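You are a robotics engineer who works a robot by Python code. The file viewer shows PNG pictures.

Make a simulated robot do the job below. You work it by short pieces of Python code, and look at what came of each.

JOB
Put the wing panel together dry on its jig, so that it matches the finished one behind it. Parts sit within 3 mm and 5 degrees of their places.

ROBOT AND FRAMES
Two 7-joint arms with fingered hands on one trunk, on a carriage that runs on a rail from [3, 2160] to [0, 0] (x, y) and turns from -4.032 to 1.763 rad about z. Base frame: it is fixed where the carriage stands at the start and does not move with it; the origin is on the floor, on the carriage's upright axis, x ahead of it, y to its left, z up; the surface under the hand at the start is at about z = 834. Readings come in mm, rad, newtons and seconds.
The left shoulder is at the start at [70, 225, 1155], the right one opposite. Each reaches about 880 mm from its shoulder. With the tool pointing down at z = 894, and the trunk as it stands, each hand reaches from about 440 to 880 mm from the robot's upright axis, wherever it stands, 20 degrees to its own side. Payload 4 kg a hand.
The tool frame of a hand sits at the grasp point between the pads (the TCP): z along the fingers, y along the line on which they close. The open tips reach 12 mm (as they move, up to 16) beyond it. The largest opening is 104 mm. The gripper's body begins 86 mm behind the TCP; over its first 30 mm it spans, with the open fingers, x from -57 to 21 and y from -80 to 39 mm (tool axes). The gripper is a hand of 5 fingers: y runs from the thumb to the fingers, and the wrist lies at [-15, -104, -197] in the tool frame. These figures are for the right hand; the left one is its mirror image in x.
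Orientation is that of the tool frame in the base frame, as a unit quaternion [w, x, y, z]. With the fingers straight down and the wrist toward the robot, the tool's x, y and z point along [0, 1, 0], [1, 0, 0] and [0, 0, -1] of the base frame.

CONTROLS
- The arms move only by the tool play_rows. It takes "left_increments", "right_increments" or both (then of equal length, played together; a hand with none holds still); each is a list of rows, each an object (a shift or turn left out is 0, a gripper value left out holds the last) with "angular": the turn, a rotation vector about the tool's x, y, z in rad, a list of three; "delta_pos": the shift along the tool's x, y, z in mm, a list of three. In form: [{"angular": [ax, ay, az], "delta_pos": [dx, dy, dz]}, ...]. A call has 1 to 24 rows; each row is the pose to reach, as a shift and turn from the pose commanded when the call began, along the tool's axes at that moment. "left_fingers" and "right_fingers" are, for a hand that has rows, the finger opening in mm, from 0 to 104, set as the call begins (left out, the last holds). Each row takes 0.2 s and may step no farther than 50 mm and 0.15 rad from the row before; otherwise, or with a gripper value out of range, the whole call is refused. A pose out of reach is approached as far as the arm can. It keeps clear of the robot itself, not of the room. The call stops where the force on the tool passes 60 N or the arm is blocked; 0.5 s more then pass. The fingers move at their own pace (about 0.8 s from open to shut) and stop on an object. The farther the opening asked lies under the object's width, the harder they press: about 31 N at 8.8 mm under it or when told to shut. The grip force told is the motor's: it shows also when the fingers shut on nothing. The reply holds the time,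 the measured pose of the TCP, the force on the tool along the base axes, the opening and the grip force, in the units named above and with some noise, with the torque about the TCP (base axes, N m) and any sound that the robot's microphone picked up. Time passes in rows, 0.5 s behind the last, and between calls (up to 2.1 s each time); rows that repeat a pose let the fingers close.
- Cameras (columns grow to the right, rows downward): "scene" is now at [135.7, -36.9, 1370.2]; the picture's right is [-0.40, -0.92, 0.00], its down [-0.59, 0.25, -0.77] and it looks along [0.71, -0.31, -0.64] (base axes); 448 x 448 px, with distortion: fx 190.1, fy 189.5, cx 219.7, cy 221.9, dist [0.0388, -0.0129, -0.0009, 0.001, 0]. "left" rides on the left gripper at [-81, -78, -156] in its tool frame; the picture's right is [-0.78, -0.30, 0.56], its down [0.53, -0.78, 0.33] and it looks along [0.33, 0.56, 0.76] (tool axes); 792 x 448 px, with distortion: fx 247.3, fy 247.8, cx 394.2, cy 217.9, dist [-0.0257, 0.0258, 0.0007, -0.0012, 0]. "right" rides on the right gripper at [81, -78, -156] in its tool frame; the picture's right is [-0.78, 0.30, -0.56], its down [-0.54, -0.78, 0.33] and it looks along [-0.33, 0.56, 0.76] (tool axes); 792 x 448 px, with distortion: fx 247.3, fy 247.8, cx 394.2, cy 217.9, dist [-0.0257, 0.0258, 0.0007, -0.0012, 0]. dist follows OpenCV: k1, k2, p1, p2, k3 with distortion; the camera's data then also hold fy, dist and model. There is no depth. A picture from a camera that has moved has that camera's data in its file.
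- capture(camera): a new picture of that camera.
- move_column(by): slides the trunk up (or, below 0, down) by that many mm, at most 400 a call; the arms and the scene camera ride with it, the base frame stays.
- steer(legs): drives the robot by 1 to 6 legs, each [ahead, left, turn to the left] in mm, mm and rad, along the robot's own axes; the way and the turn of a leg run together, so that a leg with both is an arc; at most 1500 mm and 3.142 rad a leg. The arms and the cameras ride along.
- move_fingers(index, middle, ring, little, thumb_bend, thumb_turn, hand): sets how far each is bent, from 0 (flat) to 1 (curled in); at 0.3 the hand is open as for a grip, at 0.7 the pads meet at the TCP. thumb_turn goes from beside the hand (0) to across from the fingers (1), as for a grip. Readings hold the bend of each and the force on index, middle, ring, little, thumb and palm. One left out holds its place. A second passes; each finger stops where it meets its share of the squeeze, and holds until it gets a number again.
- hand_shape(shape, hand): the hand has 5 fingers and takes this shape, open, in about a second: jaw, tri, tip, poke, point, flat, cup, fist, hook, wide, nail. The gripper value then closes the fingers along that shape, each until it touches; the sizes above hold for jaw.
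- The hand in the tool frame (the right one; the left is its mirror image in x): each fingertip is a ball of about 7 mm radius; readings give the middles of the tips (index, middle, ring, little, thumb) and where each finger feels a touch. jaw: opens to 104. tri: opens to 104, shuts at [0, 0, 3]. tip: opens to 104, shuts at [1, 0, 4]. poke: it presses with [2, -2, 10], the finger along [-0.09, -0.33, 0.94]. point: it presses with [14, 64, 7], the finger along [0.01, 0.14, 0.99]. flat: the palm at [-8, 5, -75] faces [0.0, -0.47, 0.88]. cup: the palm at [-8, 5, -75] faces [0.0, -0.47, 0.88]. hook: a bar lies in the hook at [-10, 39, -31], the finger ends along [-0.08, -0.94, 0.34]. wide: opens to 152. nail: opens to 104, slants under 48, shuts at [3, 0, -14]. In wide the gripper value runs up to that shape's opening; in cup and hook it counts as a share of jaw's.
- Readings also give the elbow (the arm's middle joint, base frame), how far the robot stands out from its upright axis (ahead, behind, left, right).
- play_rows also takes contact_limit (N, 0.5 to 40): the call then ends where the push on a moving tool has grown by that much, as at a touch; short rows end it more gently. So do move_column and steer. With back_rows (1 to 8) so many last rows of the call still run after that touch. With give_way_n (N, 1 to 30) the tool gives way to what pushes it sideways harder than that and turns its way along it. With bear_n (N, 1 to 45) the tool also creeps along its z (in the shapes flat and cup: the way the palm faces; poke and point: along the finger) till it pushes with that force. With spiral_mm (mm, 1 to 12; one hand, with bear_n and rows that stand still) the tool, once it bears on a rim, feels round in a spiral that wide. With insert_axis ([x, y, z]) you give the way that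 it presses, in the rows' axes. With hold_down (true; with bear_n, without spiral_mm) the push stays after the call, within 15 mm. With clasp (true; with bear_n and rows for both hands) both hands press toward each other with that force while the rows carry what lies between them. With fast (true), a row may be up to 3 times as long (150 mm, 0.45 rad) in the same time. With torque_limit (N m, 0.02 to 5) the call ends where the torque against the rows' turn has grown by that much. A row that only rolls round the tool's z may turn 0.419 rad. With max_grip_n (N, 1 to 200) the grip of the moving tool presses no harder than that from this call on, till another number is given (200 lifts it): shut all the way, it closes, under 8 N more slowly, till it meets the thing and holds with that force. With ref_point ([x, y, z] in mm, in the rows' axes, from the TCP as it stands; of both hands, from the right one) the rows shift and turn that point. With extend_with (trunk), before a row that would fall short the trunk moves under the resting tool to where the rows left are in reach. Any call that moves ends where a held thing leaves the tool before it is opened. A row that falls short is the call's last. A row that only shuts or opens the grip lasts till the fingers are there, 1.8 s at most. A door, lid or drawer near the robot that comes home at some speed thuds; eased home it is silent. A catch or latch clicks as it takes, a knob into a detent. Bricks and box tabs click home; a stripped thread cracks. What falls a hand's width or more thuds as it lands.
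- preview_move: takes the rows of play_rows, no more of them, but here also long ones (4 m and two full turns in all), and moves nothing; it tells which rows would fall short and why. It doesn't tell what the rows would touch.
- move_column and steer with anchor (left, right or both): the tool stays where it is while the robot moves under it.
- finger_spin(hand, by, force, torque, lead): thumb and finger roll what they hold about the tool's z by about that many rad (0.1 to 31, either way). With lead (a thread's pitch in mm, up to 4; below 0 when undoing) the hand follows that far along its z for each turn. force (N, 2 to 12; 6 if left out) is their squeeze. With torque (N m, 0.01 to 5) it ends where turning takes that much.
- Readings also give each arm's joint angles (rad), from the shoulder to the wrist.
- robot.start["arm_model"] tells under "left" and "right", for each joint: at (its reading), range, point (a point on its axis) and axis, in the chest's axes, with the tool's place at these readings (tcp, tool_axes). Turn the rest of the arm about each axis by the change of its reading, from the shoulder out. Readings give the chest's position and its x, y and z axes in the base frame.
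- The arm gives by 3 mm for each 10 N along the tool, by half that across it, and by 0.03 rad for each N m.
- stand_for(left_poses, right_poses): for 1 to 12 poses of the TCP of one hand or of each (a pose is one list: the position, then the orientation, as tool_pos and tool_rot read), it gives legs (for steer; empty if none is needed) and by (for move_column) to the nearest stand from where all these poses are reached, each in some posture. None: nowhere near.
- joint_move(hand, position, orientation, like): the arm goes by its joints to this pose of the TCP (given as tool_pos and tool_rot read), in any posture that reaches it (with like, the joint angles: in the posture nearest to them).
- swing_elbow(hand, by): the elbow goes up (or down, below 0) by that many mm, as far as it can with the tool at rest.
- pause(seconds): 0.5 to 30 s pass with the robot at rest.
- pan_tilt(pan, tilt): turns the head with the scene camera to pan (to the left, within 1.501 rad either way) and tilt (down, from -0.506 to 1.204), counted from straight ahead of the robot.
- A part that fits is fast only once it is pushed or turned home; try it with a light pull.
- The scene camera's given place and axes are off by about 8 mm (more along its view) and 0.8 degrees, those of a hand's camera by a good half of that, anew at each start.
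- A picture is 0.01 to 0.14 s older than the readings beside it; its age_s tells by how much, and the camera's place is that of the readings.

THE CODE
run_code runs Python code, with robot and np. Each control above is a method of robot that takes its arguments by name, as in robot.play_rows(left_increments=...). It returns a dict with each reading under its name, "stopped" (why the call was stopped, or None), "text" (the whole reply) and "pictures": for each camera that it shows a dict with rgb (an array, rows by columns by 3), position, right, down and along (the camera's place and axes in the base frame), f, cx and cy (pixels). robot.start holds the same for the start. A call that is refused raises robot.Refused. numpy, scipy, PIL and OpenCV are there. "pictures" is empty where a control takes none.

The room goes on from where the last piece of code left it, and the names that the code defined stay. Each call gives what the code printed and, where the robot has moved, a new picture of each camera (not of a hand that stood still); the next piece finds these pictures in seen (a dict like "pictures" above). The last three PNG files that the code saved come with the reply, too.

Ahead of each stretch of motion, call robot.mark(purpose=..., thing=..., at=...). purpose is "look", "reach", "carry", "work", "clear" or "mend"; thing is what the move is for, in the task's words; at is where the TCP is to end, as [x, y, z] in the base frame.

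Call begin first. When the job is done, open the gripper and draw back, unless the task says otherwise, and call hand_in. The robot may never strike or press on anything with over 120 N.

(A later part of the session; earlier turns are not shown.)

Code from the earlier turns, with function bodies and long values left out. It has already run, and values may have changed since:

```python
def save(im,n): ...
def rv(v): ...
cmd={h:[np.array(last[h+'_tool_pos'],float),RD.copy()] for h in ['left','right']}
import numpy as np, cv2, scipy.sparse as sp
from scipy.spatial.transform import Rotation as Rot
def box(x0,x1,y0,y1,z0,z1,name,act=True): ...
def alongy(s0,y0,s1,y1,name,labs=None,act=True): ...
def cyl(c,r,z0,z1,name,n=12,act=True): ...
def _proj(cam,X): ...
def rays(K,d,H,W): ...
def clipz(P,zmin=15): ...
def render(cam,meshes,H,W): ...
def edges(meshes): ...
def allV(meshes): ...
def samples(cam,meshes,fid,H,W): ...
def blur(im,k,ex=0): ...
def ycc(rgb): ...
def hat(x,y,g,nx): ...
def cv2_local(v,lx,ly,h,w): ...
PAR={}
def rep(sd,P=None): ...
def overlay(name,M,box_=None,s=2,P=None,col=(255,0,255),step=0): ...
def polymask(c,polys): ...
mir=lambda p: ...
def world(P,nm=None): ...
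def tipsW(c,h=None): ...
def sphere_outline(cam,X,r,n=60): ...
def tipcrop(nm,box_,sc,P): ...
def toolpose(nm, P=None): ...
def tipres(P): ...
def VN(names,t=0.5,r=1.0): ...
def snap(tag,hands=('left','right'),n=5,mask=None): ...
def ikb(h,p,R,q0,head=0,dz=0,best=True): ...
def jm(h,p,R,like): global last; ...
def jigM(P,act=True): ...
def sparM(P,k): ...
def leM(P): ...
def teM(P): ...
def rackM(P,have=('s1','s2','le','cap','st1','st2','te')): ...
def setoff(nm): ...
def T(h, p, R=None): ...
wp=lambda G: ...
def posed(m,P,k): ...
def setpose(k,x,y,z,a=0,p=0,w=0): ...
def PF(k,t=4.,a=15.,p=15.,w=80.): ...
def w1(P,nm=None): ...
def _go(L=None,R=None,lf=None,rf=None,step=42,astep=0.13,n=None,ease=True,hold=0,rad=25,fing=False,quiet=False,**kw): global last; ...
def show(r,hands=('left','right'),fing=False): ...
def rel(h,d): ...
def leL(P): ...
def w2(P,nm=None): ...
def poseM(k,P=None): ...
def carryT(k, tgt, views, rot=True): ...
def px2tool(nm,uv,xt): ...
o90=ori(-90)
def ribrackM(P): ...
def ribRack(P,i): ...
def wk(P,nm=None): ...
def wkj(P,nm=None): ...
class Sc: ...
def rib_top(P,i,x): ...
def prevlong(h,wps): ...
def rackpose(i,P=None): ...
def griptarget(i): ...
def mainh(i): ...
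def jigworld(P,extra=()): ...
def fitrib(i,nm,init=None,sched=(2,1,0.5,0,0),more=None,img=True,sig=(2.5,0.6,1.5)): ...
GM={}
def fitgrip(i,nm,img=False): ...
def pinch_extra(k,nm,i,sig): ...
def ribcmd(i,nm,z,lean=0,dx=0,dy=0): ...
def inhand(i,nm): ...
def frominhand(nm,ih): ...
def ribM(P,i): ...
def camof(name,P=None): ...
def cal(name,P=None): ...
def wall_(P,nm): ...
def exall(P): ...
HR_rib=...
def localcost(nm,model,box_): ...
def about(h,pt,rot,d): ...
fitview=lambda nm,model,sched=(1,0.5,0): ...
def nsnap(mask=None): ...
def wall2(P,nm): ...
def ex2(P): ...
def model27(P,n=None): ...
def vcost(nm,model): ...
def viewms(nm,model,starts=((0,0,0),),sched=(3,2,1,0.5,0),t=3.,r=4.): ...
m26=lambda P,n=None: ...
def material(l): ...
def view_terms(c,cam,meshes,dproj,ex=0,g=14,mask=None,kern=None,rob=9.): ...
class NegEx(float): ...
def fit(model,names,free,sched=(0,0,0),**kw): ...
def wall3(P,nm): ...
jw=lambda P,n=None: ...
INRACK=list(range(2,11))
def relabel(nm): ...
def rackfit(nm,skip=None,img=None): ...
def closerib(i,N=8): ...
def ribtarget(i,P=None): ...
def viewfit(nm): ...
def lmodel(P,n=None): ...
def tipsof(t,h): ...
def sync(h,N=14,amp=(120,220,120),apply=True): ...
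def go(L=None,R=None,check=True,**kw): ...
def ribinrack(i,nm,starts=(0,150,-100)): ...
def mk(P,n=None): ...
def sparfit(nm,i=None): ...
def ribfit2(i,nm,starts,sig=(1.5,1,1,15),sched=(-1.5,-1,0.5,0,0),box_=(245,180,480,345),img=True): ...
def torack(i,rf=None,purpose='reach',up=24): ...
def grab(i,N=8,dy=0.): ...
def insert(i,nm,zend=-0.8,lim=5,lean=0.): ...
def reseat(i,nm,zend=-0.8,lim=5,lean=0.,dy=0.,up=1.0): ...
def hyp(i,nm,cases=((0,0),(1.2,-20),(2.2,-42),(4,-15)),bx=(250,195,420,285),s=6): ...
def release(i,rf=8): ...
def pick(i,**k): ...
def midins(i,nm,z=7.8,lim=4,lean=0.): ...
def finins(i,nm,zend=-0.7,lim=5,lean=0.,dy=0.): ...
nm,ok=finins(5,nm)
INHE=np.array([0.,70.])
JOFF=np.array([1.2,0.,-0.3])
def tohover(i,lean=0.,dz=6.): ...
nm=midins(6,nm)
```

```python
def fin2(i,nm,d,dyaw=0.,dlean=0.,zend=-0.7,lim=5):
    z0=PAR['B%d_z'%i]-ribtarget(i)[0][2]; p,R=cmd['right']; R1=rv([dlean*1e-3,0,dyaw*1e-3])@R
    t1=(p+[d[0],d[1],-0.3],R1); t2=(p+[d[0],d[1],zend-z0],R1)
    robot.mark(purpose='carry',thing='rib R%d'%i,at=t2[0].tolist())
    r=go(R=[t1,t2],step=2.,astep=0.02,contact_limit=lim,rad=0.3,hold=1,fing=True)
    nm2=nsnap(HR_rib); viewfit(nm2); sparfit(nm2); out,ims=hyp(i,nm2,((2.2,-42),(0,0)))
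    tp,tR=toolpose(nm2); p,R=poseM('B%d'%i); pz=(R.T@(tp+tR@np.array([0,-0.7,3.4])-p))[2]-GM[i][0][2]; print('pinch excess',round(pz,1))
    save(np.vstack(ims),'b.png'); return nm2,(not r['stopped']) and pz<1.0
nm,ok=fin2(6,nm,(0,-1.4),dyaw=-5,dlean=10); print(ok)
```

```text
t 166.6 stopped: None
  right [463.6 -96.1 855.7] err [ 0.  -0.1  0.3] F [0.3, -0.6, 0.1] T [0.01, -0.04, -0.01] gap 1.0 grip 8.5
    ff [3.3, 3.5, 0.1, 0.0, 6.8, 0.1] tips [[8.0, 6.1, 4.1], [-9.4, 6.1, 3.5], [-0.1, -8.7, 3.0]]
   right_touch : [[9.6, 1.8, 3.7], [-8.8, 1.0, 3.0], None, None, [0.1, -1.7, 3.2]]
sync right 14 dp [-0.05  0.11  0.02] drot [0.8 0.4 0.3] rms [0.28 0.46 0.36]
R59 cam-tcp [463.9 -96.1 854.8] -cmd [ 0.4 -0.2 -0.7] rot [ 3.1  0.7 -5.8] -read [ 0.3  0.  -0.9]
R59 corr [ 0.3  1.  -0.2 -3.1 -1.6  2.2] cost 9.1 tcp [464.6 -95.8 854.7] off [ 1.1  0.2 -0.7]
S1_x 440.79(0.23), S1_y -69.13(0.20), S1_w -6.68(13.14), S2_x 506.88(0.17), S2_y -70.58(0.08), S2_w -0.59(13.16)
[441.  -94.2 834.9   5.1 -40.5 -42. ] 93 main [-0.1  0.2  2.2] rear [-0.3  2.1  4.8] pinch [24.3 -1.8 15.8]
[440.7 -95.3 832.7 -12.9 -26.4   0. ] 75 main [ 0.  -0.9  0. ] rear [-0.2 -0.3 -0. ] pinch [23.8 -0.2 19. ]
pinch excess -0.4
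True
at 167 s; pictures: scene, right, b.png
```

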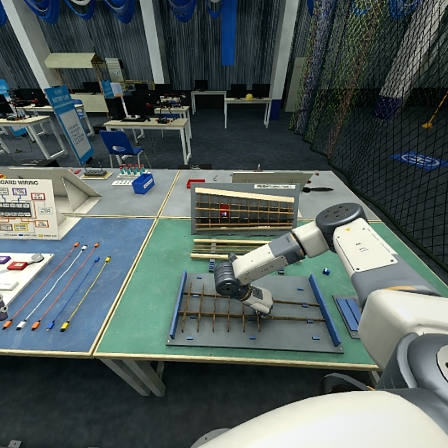

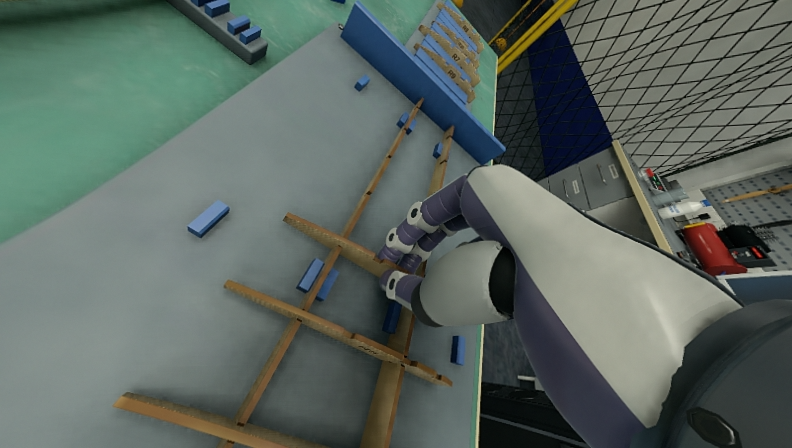

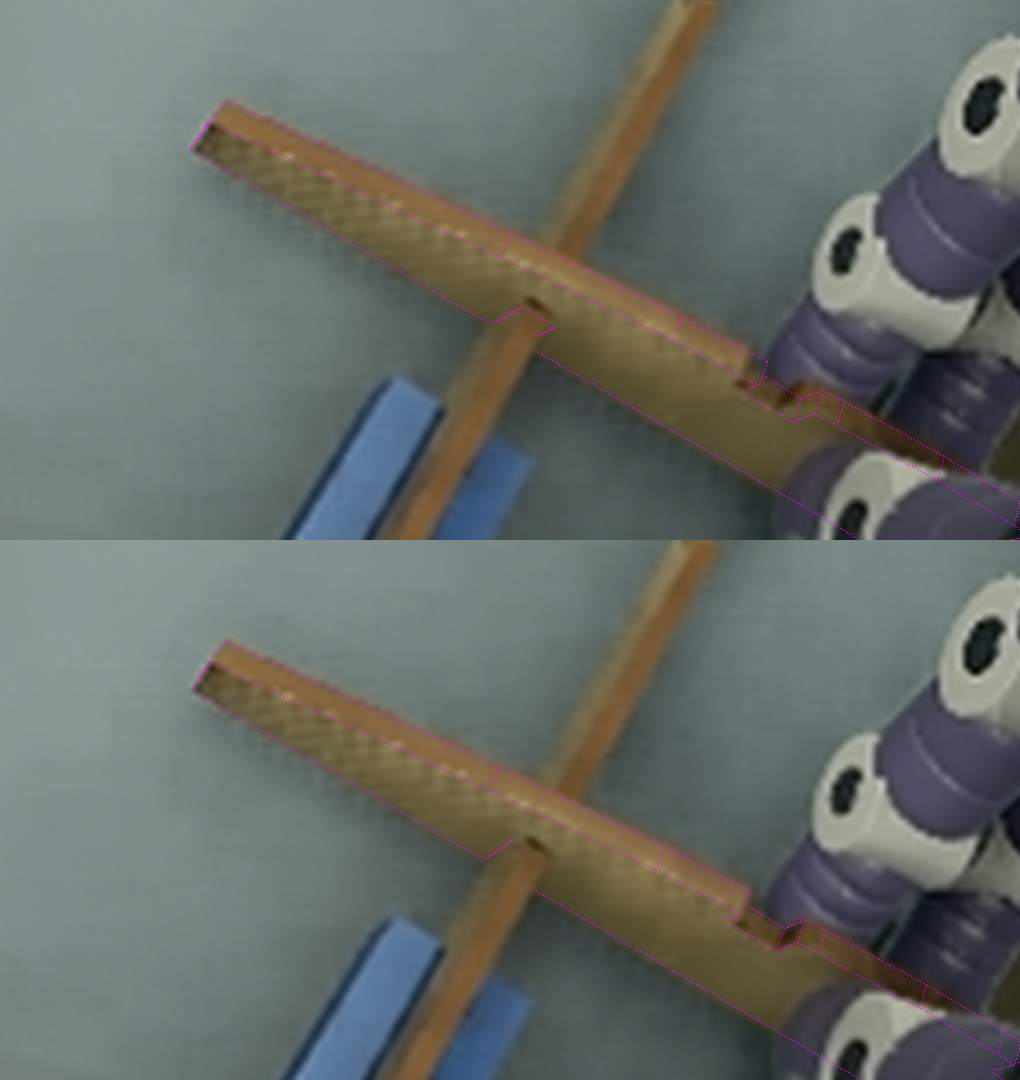

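```python
_rt0=ribtarget
def ribtarget(i,P=None):
    P=dict(P or PAR); s=(5.5-i)*P['pit']
    p1,R1_=poseM('S1');p2,R2_=poseM('S2')
    a=p1+R1_@[0,s,7]+[0,-0.6,0]; b=p2+R2_@[0,s/np.cos(0.0576),7]+[0,-0.1,0]
    yaw=np.arctan2(b[1]-a[1],b[0]-a[0]); x=(a[0]+b[0]-(P['d0']+P['d1']*1e-3*s))/2
    return np.array([x,a[1],(P['S1_z']+P['S2_z'])/2]),yaw*1e3
nm,ims=release(6); nm=torack(7)
```

```text
sync right 14 dp [-0.35  0.15 -0.44] drot [0.2 1.  0.1] rms [0.48 0.46 0.44]
R60 cam-tcp [464.  -96.1 855. ] -cmd [ 0.9 -0.3 -0.5] rot [ 3.1 -0.6 -6. ] -read [ 0.2 -0.1 -0.9]
R60 corr [ 0.2  0.9  0.1 -2.5 -2.   2.4] cost 9.2 tcp [464.8 -95.7 855.1] off [ 1.6  0.1 -0.4]
S1_x 440.74(0.24), S1_y -69.11(0.17), S1_w -5.44(13.80), S2_x 506.85(0.17), S2_y -70.59(0.08), S2_w 0.70(13.24)
[441.  -94.3 834.9   6.8 -41.3 -42. ] 109 main [0.  0.2 2.2] rear [-0.3  2.2  4.8] pinch [24.5 -1.8 16. ]
[441.  -95.2 832.7 -12.2 -31.3   0. ] 88 main [ 0.3 -0.9  0. ] rear [ 0.1 -0.2 -0. ] pinch [23.9 -0.2 19.3]
t 170.8 stopped: None
  right [ 463.3 -528.9  872.4] err [-1.1  0.1  0.7] F [0.6, 0.7, -0.4] T [-0.03, 0.02, -0.03] gap 8.7 grip 0.1
sync right 14 dp [-0.13 -0.34  0.36] drot [ 0.1 -1.1  0.1] rms [0.42 0.44 0.32]
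R61 cam-tcp [ 464.1 -530.3  871.5] -cmd [-0.2 -1.  -0.5] rot [ 4.7 -3.7  0.6] -read [ 0.8 -1.4 -0.9]
R61 corr [-0.3  1.6 -0.1 -3.6 -0.8  0.7] cost 10.2 tcp [ 464.  -529.3  871.7] off [-0.3  0.  -0.4]
grip target [ 464.  -530.   848.1]
at 171 s; pictures: scene, right, a.png
```

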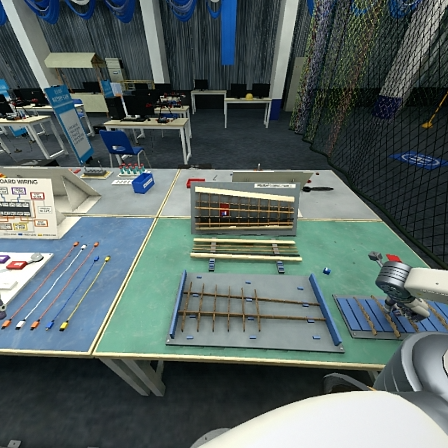

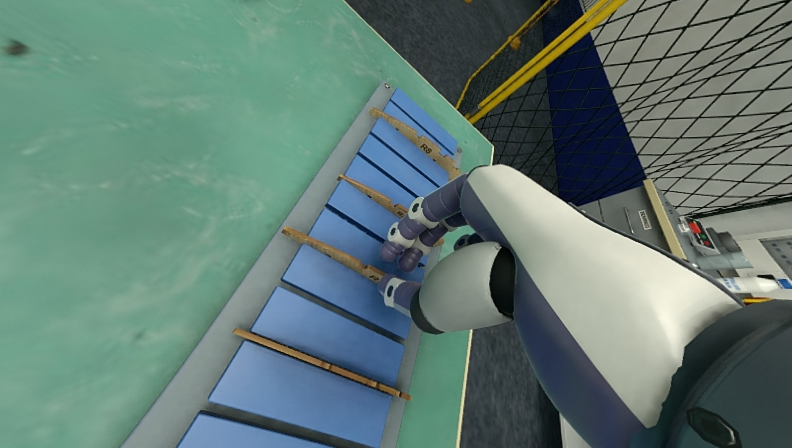

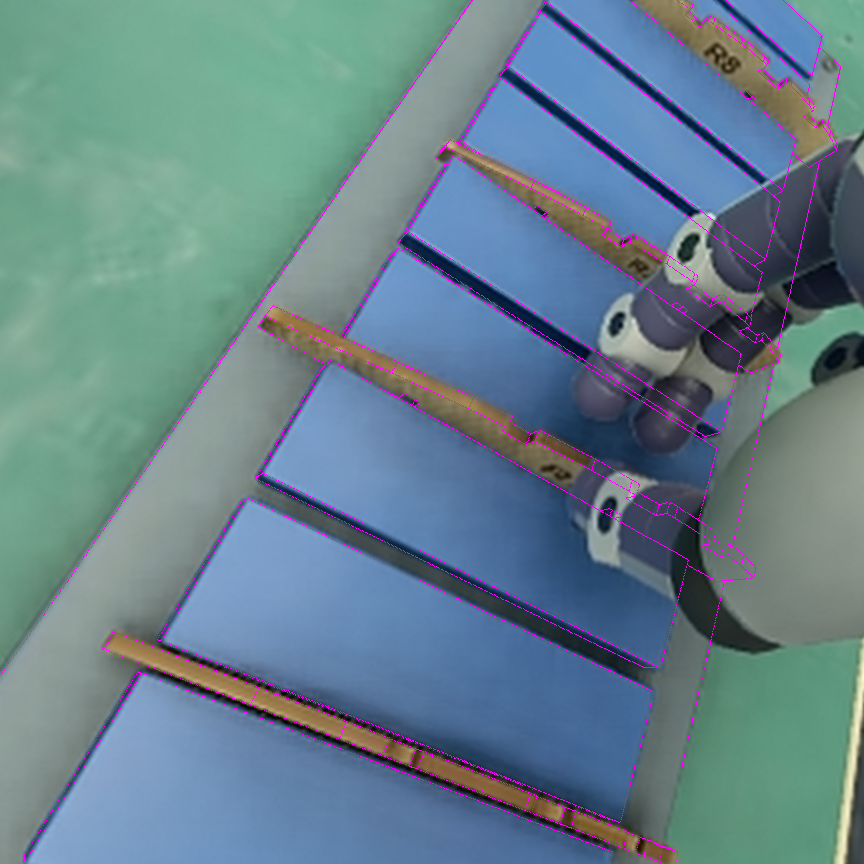

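```python
JEND=np.array([1.3,0.4,-0.6]); JOFF=np.array([1.3,0.,-0.6]); INHE=np.array([-15.,65.])
nm=pick(7)
```

```text
sync right 14 dp [-0.08  0.05  0.14] drot [ 1.3  0.7 -0.1] rms [0.43 0.41 0.34]
t 173.5 stopped: None
  right [ 464.7 -529.6  849.7] err [ 0.4 -0.1  0.9] F [0.0, 0.08, 0.29] T [0.02, 0.02, -0.02] gap 0.3 grip 8.1
    ff [3.1, 2.7, 0.0, 0.0, 5.5, 0.0] tips [[9.3, 6.9, 4.1], [-9.0, 6.5, 3.0], [-0.3, -6.9, 3.3]]
   right_touch : [[9.6, 1.7, 4.3], [-9.1, 2.4, 3.0], None, None, [-0.1, -1.1, 3.3]]
sync right 14 dp [ 0.15  0.31 -0.11] drot [-1.8 -0.9  0.2] rms [0.34 0.44 0.36]
R62 cam-tcp [ 465.1 -529.3  848.7] -cmd [ 0.7 -0.2  0. ] rot [ 3.7 -5.9  0.5] -read [ 0.4  0.3 -1. ]
R62 corr [-0.3  0.  -0.1 -3.2 -0.2 -0.8] cost 9.4 tcp [ 464.7 -529.8  848.8] off [ 0.3 -0.6  0.1]
grip at [23.2  0.4 19.2] [0.  0.  6.2] top [24.7 24.1 23.1]
t 176.5 stopped: None
  right [ 462.5 -146.8  881.3] err [-0.1 -1.2  0.5] F [0.9, 0.1, -0.5] T [0.02, 0.02, 0.0] gap 0.0 grip 7.9
    ff [3.5, 3.9, 0.1, 0.0, 7.2, 0.0] tips [[8.8, 5.0, 4.0], [-8.2, 6.1, 4.3], [-0.3, -6.9, 3.3]]
   right_touch : [[10.1, 1.4, 4.2], [-8.0, 0.5, 3.3], None, None, [-0.5, -2.2, 2.6]]
sync right 14 dp [ 0.59 -0.28  0.24] drot [ 1.  -1.7 -0.3] rms [0.36 0.58 0.38]
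R63 cam-tcp [ 464.4 -147.   880.9] -cmd [ 1.2 -1.1 -0.1] rot [-2.7  1.2 -0.6] -read [ 1.9 -0.2 -0.4]
R63 corr [-0.   1.3  0.1 -3.   1.   0.3] cost 9.4 tcp [ 464.2 -146.1  881.4] off [ 1.  -0.3  0.3]
S1_x 440.50(0.26), S1_y -69.17(0.25), S1_w 1.36(15.17), S2_x 506.73(0.20), S2_y -70.68(0.09), S2_w 5.27(15.27)
  [ 441.3 -145.9  859.3    5.8   18.2    7.3] 271
  [ 441.  -145.9  859.2    3.1   12.8    7.6] 284
  [ 441.2 -146.   859.2    5.6   16.1    7.2] 275
pinch [22.7  0.5 18.9] in hand [ 7. 88.  6.] main err [ 1.   -1.93 26.55] rear err [ 0.67 -0.05 26.05]
at 176 s; pictures: scene, right, a.png
```

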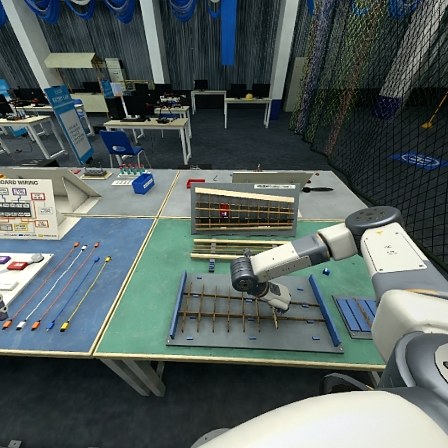

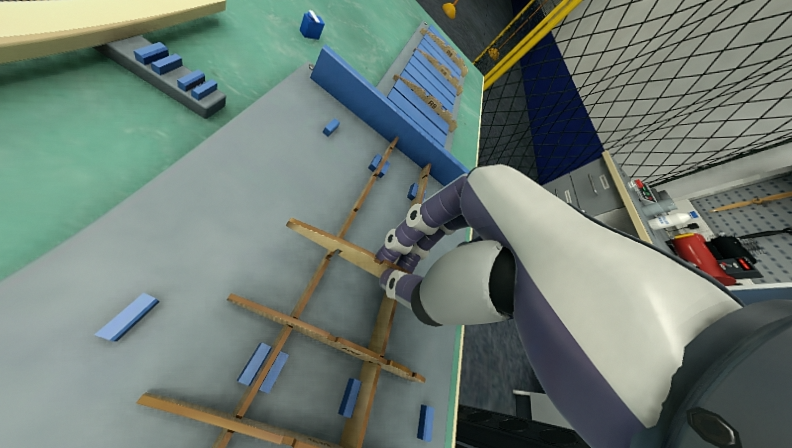

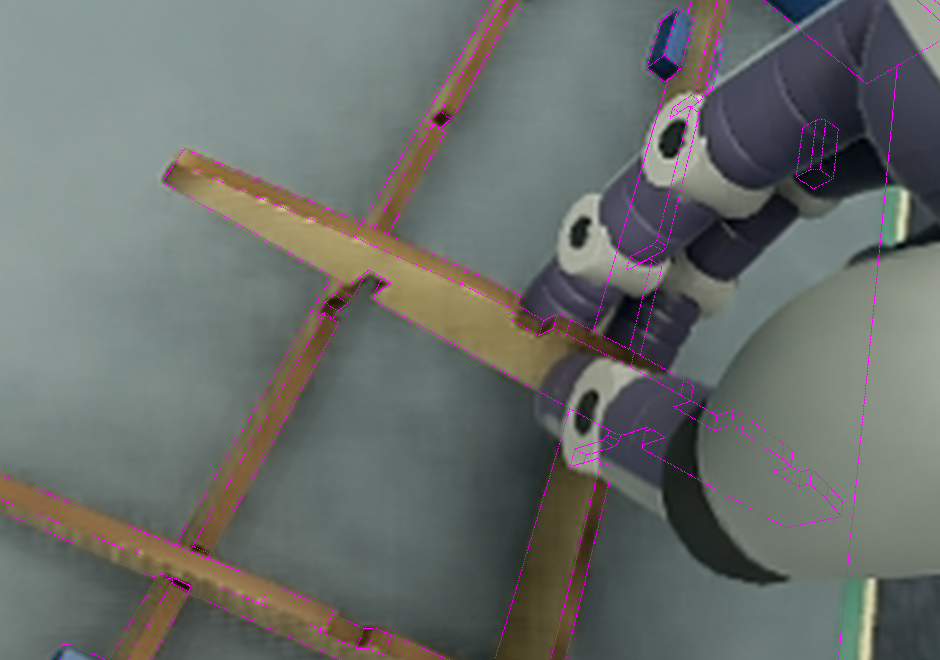

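```python
nm=midins(7,nm,z=7.5)
```

```text
t 178.1 stopped: None
  right [ 462.1 -144.8  862.3] err [-0.1  0.2 -0.5] F [-0.1, 0.8, 0.0] T [0.01, 0.01, 0.06] gap 0.0 grip 7.9
    ff [3.4, 3.5, 0.0, 0.0, 7.0, 0.0] tips [[8.8, 5.0, 4.0], [-8.2, 6.1, 4.3], [-0.2, -7.5, 3.5]]
   right_touch : [[8.7, 0.8, 4.4], [-8.2, 0.7, 3.5], None, None, [-0.4, -2.7, 2.9]]
sync right 14 dp [-0.23  0.03  0.03] drot [-0.2 -0.1  0.2] rms [0.42 0.62 0.35]
R64 cam-tcp [ 462.3 -146.6  862.4] -cmd [ 0.4 -1.6 -0.4] rot [-3.3 -2.1  0.7] -read [ 0.2 -1.8  0.1]
R64 corr [ 1.   2.1 -0.3 -2.3  0.3  1.2] cost 9.6 tcp [ 463.4 -144.9  862.4] off [ 1.5  0.1 -0.4]
S1_x 440.39(0.27), S1_y -69.11(0.19), S1_w 8.07(15.32), S2_x 506.78(0.19), S2_y -70.64(0.08), S2_w 2.93(14.36)
  [ 440.9 -144.6  839.9  -24.9  -34.6   -5.8] 289
  [ 440.9 -144.6  839.9  -25.8  -33.5   -5.8] 289
pinch [22.7  0.1 19.1] in hand [-5. 55.  6.] main err [ 0.52 -0.21  7.15] rear err [ 0.09 -0.26  7.46]
at 178 s; pictures: scene, right, a.png
```

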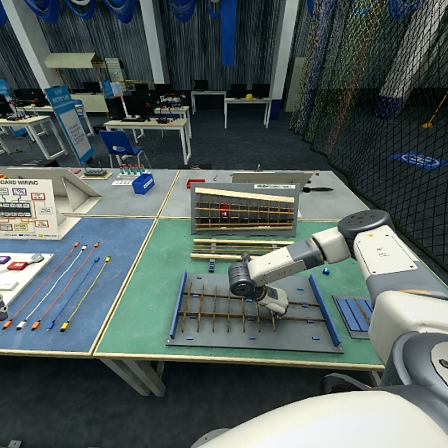

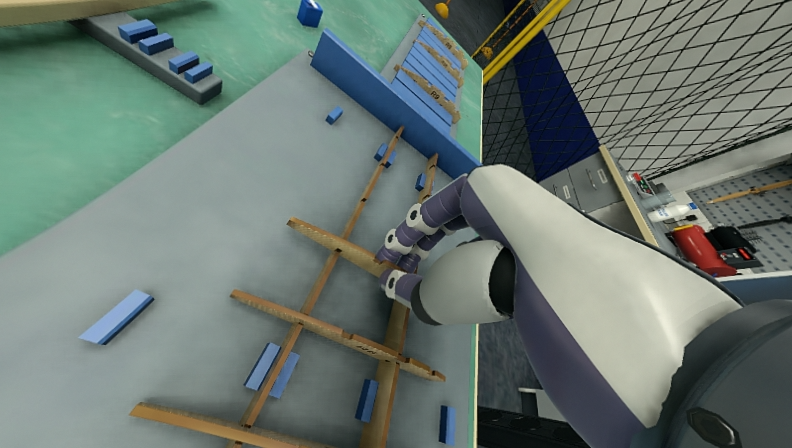

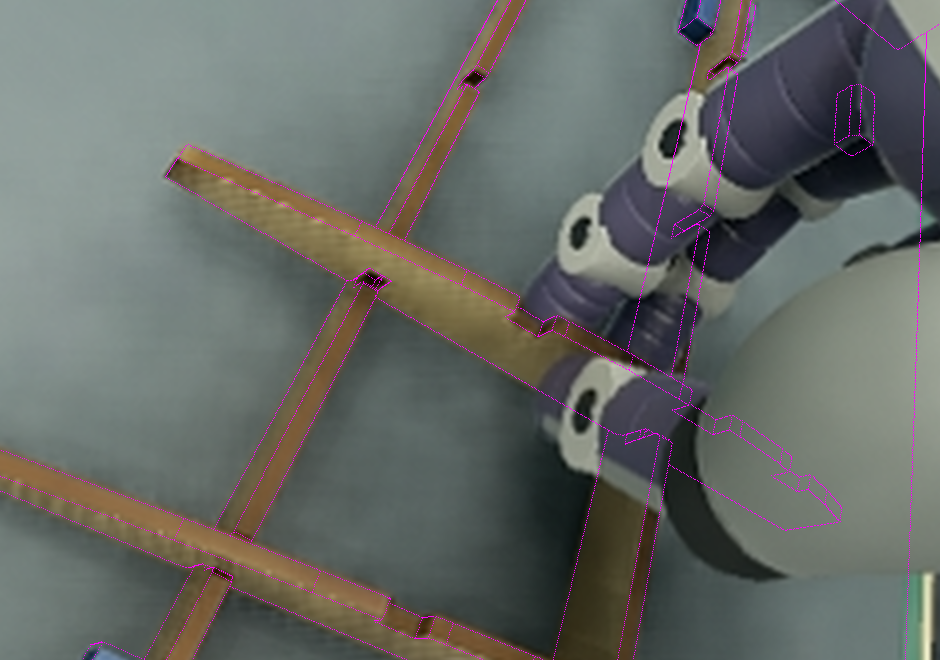

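```python
nm,ok=fin2(7,nm,(-0.2,-0.3),dlean=25); print(ok)
if ok:
    nm,ims=release(7); save(np.vstack(ims),'b.png'); nm=torack(8)
```

```text
t 179.8 stopped: None
  right [ 461.3 -145.8  855.4] err [-0.4 -0.6  0.4] F [-0.2, -0.1, 1.7] T [0.01, 0.04, -0.03] gap 0.0 grip 7.8
    ff [3.4, 3.7, 0.0, 0.1, 7.3, 0.0] tips [[8.8, 5.0, 4.0], [-8.2, 6.1, 4.3], [-0.2, -7.5, 3.5]]
   right_touch : [[9.0, 0.7, 4.1], [-7.8, 1.9, 2.5], None, None, [0.3, -1.6, 2.7]]
sync right 14 dp [-0.13 -0.02  0.08] drot [ 0.4  0.6 -0.1] rms [0.33 0.66 0.36]
R65 cam-tcp [ 461.8 -146.3  853.7] -cmd [ 0.2 -1.  -1.3] rot [-2.5 -2.7  0.6] -read [ 0.5 -0.5 -1.7]
R65 corr [ 1.2  1.4  1.  -3.2  2.4  1.3] cost 9.9 tcp [ 462.8 -145.5  855.2] off [ 1.2 -0.3  0.2]
S1_x 440.29(0.27), S1_y -69.05(0.21), S1_w 0.14(14.46), S2_x 506.56(0.17), S2_y -70.61(0.08), S2_w -2.15(13.35)
[ 440.3 -143.8  834.9   -2.1  -24.1  -42. ] 111 main [-0.2  0.4  2.2] rear [-0.6  1.9  4.7] pinch [23.2 -1.5 16. ]
[ 440.1 -144.8  832.7  -22.8  -15.9    0. ] 96 main [-0.1 -0.7 -0. ] rear [-0.4 -0.5 -0. ] pinch [22.7  0.  19.2]
pinch excess 0.0
True
sync right 14 dp [ 0.    0.26 -0.26] drot [-0.4  1.2  0.5] rms [0.38 0.39 0.43]
R66 cam-tcp [ 461.9 -146.1  853.7] -cmd [ 0.3 -1.1 -1.6] rot [-2.  -3.4  0.2] -read [ 0.6 -0.5 -1.6]
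R66 corr [ 1.   1.3  1.  -3.1  1.8  1. ] cost 9.9 tcp [ 462.7 -145.4  855.1] off [ 1.1 -0.4 -0.2]
S1_x 440.26(0.28), S1_y -69.02(0.21), S1_w 0.81(14.91), S2_x 506.59(0.17), S2_y -70.63(0.07), S2_w -2.22(13.19)
[ 440.4 -143.7  834.9   -2.7  -29.2  -42. ] 109 main [-0.1  0.5  2.2] rear [-0.6  2.   4.7] pinch [23.1 -1.6 15.9]
[ 440.1 -144.7  832.7  -23.2  -20.2    0. ] 94 main [ 0.  -0.5 -0. ] rear [-0.4 -0.4 -0. ] pinch [22.6 -0.  19.1]
t 184.8 stopped: None
  right [ 462.2 -699.1  871.8] err [-0.9  0.2  0.6] F [0.1, 0.0, -0.1] T [0.0, 0.05, 0.02] gap 7.4 grip 0.0
sync right 14 dp [-0.5  -0.08 -0.12] drot [-0.1 -1.5  0.4] rms [0.52 0.47 0.31]
R67 cam-tcp [ 463.4 -701.1  869.6] -cmd [ 0.9 -1.8 -1.5] rot [-2.7  2.3 -1. ] -read [ 1.2 -2.  -2.2]
R67 corr [-1.1  2.5  0.7 -8.1  0.4  0.2] cost 7.5 tcp [ 462.3 -699.9  870.9] off [-0.2 -0.5 -0.1]
grip target [ 462.7 -700.3  847.6]
at 185 s; pictures: scene, right, b.png, a.png
```

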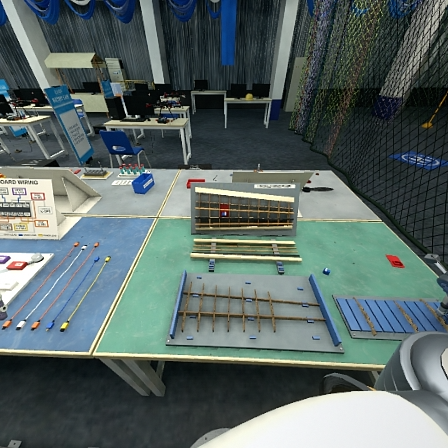

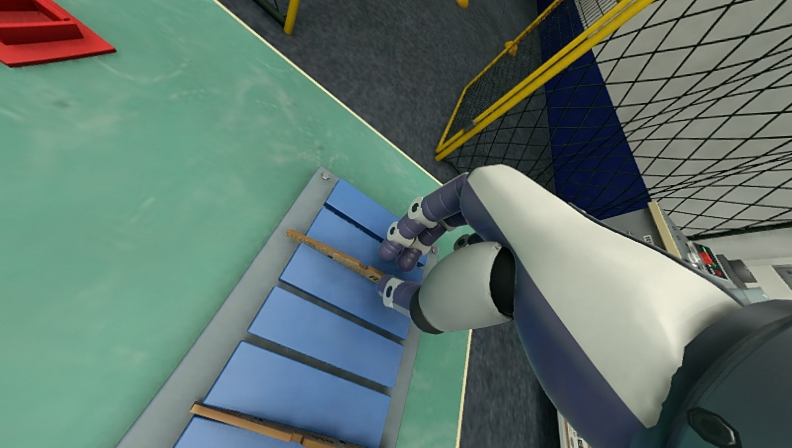

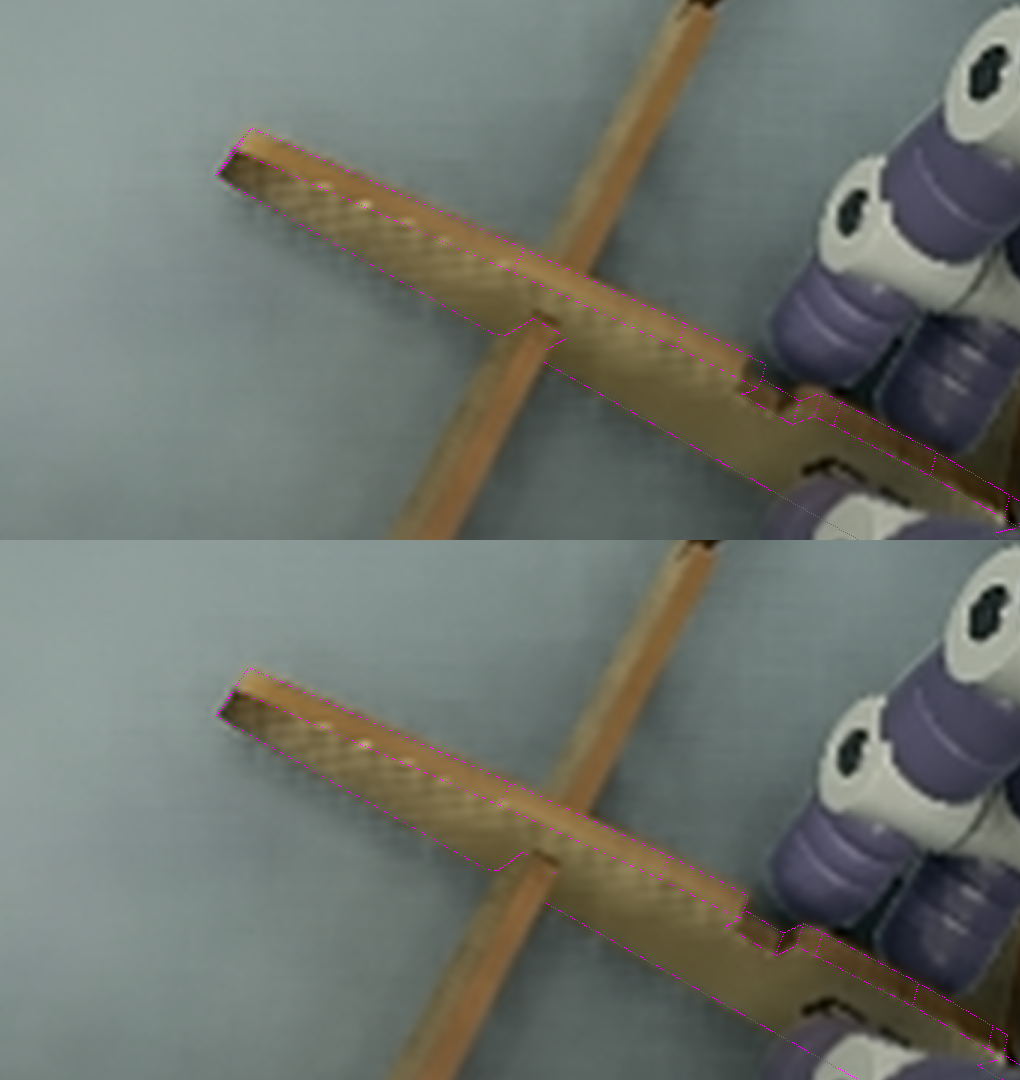

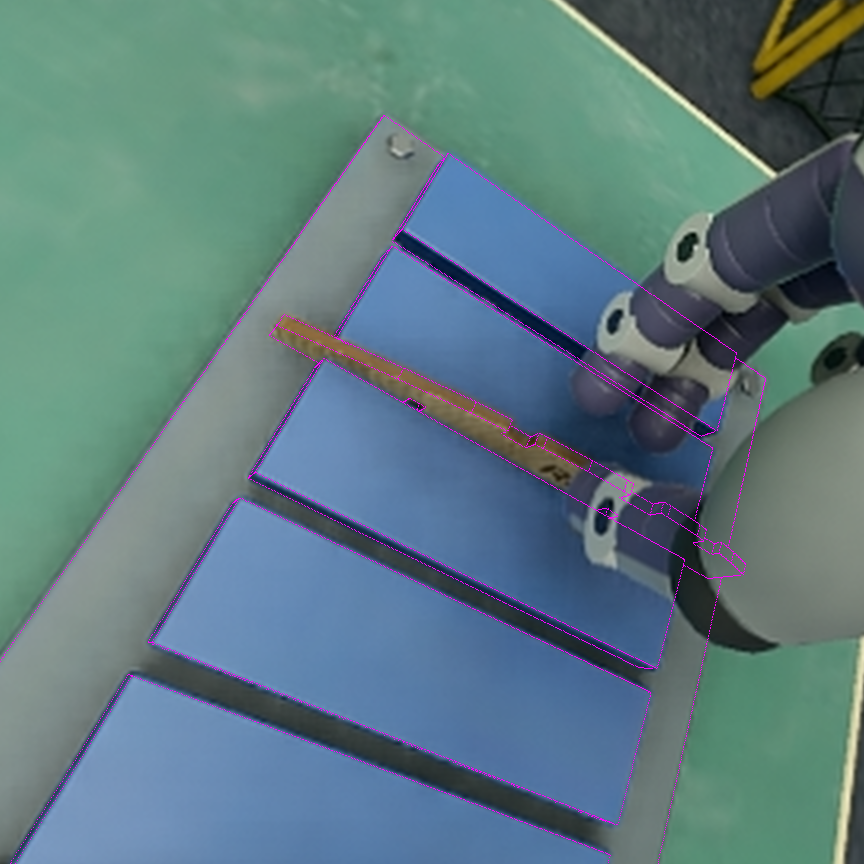

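```python
ROFF=np.array([-0.1,-0.8,-0.2]); JEND=np.array([1.3,0.1,-0.4])
nm=pick(8)
```

```text
sync right 20 dp [-0.02  0.07 -0.96] drot [ 0.2 -0.2 -1.2] rms [0.54 0.45 0.3 ]
t 186.9 stopped: stopped in row 6 (right hand): the force on the tool changed by as much as 
  right [ 463.  -700.2  849.3] err [ 0.2 -0.7  1. ] F [0.3, 0.0, 0.1] T [0.0, -0.01, -0.03] gap 7.5 grip 0.1
at 187 s; pictures: scene, right
```

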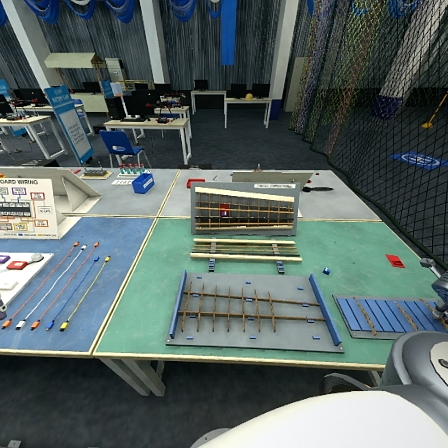

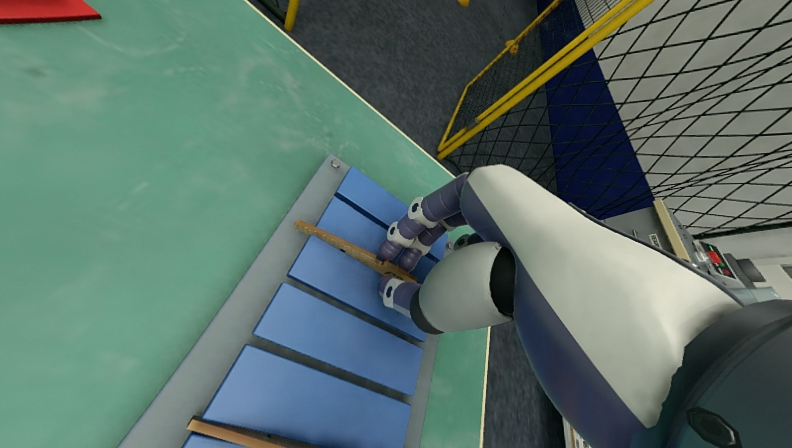

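```python
nm=closerib(8); print(rib_top(PAR,8,GM[8][0][0]+np.array([-8.5,0,8.5])))
for i in (9,10): print(i,rib_top(PAR,i,np.array([5,8,11,15,20,24,28])).round(1),PAR['u2']*(1+PAR['ks']*1e-3*(5.5-i)*50),mainh(i))
```

```text
t 188.1 stopped: None
  right [ 463.1 -699.8  849.2] err [ 0.3 -0.3  0.9] F [0.1, -0.44, 0.55] T [-0.03, 0.07, 0.0] gap 0.5 grip 8.1
    ff [3.5, 3.4, 0.0, 0.0, 6.7, 0.0] tips [[8.5, 5.9, 4.4], [-8.5, 6.4, 3.2], [0.3, -6.6, 2.0]]
   right_touch : [[9.2, 1.6, 5.1], [-7.6, 1.4, 3.2], None, None, [0.1, -2.2, 3.3]]
sync right 14 dp [ 0.02 -0.13  0.24] drot [ 1.6  0.8 -0.7] rms [0.44 0.59 0.33]
R68 cam-tcp [ 463.6 -700.1  847.2] -cmd [ 0.8 -0.5 -1.3] rot [-6.9 -0.3 -0.2] -read [ 0.5 -0.3 -2. ]
R68 corr [-0.1  1.1  0.2 -7.1  2.2 -0.2] cost 8.2 tcp [ 463.1 -700.2  848.1] off [ 0.3 -0.5 -0.4]
grip at [22.   0.2 18.6] [ 0.   0.  -2.5]
[23.568 22.954 21.972]
9 [22.6 22.6 22.5 22.3 21.9 21.5 21. ] 34.27649227414987 16.482602996553027
10 [21.4 21.4 21.3 21.2 20.7 20.2 19.7] 32.508815757337736 15.223352264155292
at 188 s; pictures: scene, right, a.png
```

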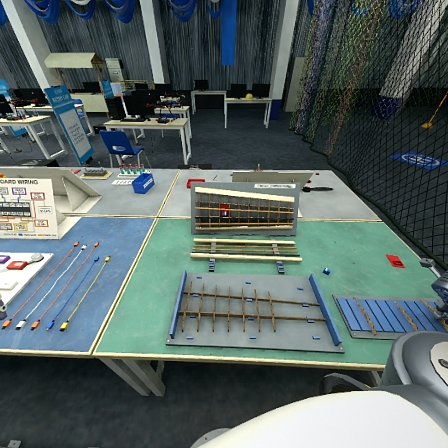

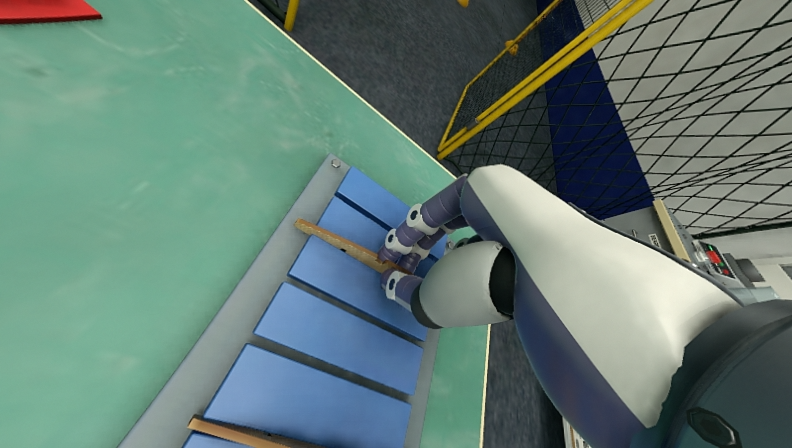

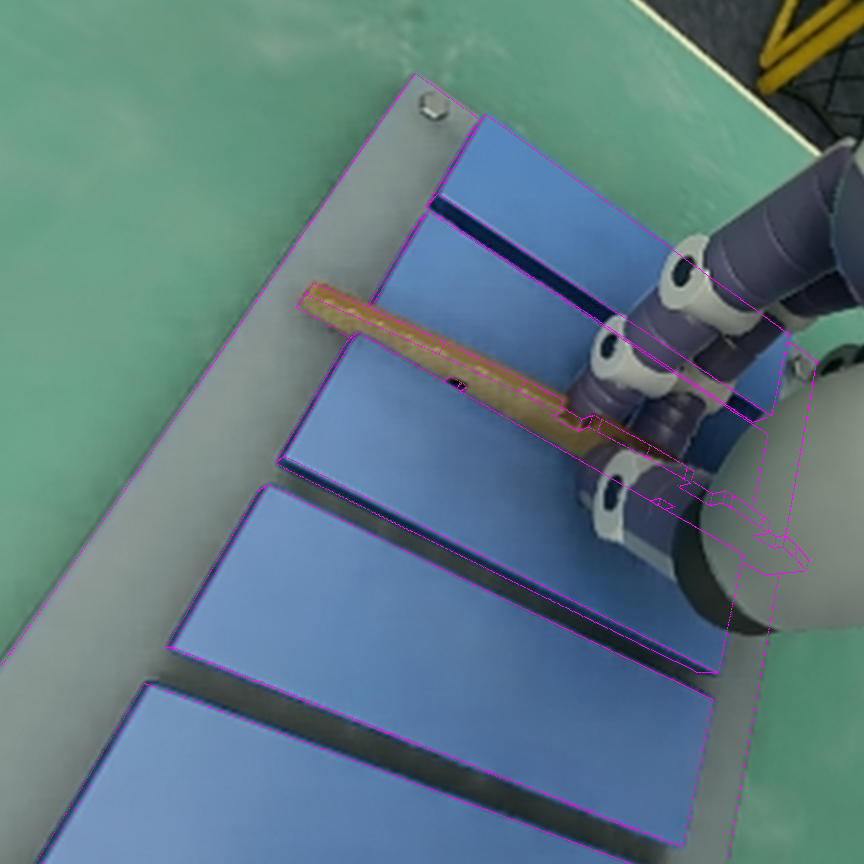

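```python
INRACK.remove(8); INHE=np.array([-5.,55.]); nm=tohover(8)
```

```text
t 191.6 stopped: None
  right [ 460.4 -194.1  877.6] err [-0.5  1.5 -1.3] F [0.5, -0.8, 0.1] T [-0.01, 0.01, 0.0] gap 0.6 grip 8.1
    ff [3.4, 3.3, 0.1, 0.0, 6.9, 0.1] tips [[8.5, 5.9, 4.4], [-9.4, 6.1, 2.6], [-0.4, -8.2, 3.4]]
   right_touch : [[9.7, 0.8, 3.8], [-9.4, 0.8, 2.9], None, None, [0.5, -1.5, 2.9]]
sync right 14 dp [-0.15 -0.   -0.9 ] drot [-1.9 -0.8  0.9] rms [0.52 0.31 0.41]
R69 cam-tcp [ 462.7 -195.4  878. ] -cmd [1.9 0.1 0. ] rot [-1.5 -1.2 -4.7] -read [ 2.3 -1.3  0.4]
R69 corr [-1.2  1.1 -0.  -1.5  1.5  1.1] cost 9.8 tcp [ 461.4 -194.7  878.2] off [0.6 0.9 0.2]
S1_x 440.06(0.27), S1_y -69.10(0.25), S1_w -3.74(15.12), S2_x 506.46(0.18), S2_y -70.62(0.08), S2_w -2.62(13.91)
  [ 439.4 -193.5  857.   -35.3   15.6   -3.8] 281
  [ 439.3 -193.4  857.   -35.8   16.8   -3.4] 281
  [ 439.2 -193.6  857.   -34.3   16.4   -3.7] 284
pinch [22.1  0.4 18.2] in hand [-19.  74.  -3.] main err [-0.5   0.51 24.25] rear err [-1.01 -0.05 24.45]
at 192 s; pictures: scene, right, a.png
```

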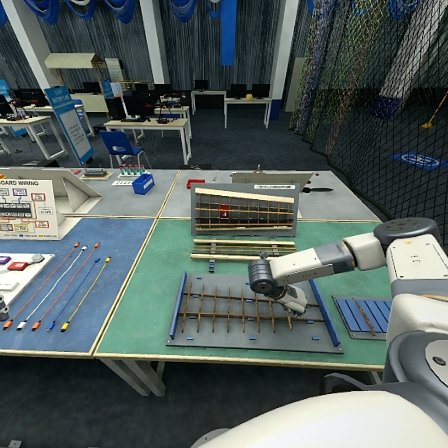

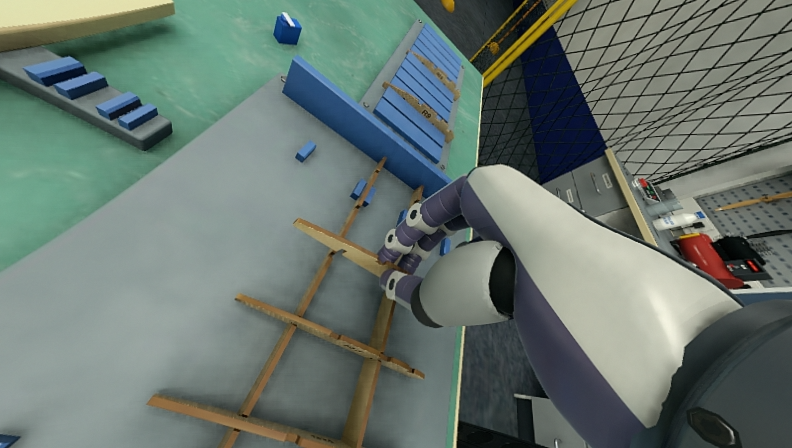

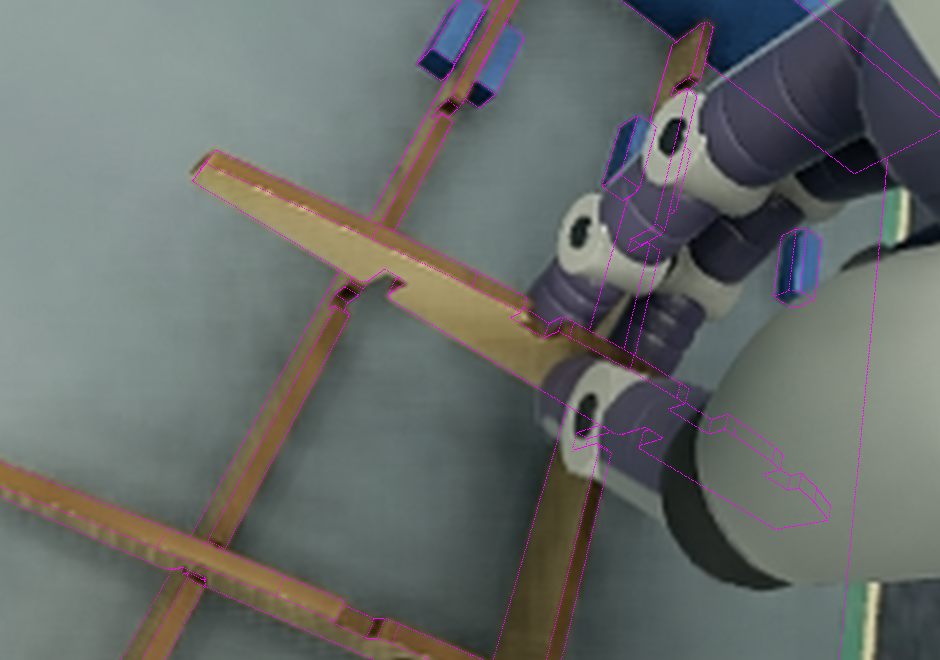

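```python
nm=midins(8,nm,z=7.2,lean=20)
```

```text
t 193.2 stopped: None
  right [ 461.1 -195.5  861.6] err [-0.3  0.7  0.1] F [-0.3, 0.2, -0.4] T [0.0, 0.0, 0.01] gap 0.6 grip 8.0
    ff [2.8, 2.4, 0.1, 0.0, 5.3, 0.1] tips [[8.6, 5.1, 2.8], [-8.9, 5.4, 3.5], [-0.3, -6.1, 2.3]]
   right_touch : [[8.7, 1.3, 2.9], [-8.5, 0.6, 2.7], None, None, [0.0, -1.7, 3.2]]
sync right 14 dp [ 0.06  0.25 -0.06] drot [ 0.1  1.6 -0. ] rms [0.3  0.37 0.38]
R70 cam-tcp [ 461.8 -196.1  860.5] -cmd [ 0.4 -0.1 -0.9] rot [-3.4  2.8 -4.6] -read [ 0.7 -0.6 -1.1]
R70 corr [ 0.1  0.8 -0.3 -4.2 -0.1  0.5] cost 10.8 tcp [ 462.  -196.   860.6] off [ 0.6  0.  -0.8]
S1_x 440.24(0.26), S1_y -69.68(0.17), S1_w 0.89(15.45), S2_x 506.41(0.17), S2_y -70.60(0.08), S2_w -4.56(12.69)
  [ 439.7 -194.8  839.5  -25.7   46.3    2.4] 333
  [ 439.6 -194.8  839.4  -25.5   48.9    2.4] 333
pinch [22.4  0.8 18.1] in hand [-27. 109.  -3.] main err [-0.43 -0.56  6.69] rear err [-0.65 -1.14  6.53]
at 193 s; pictures: scene, right, a.png
```

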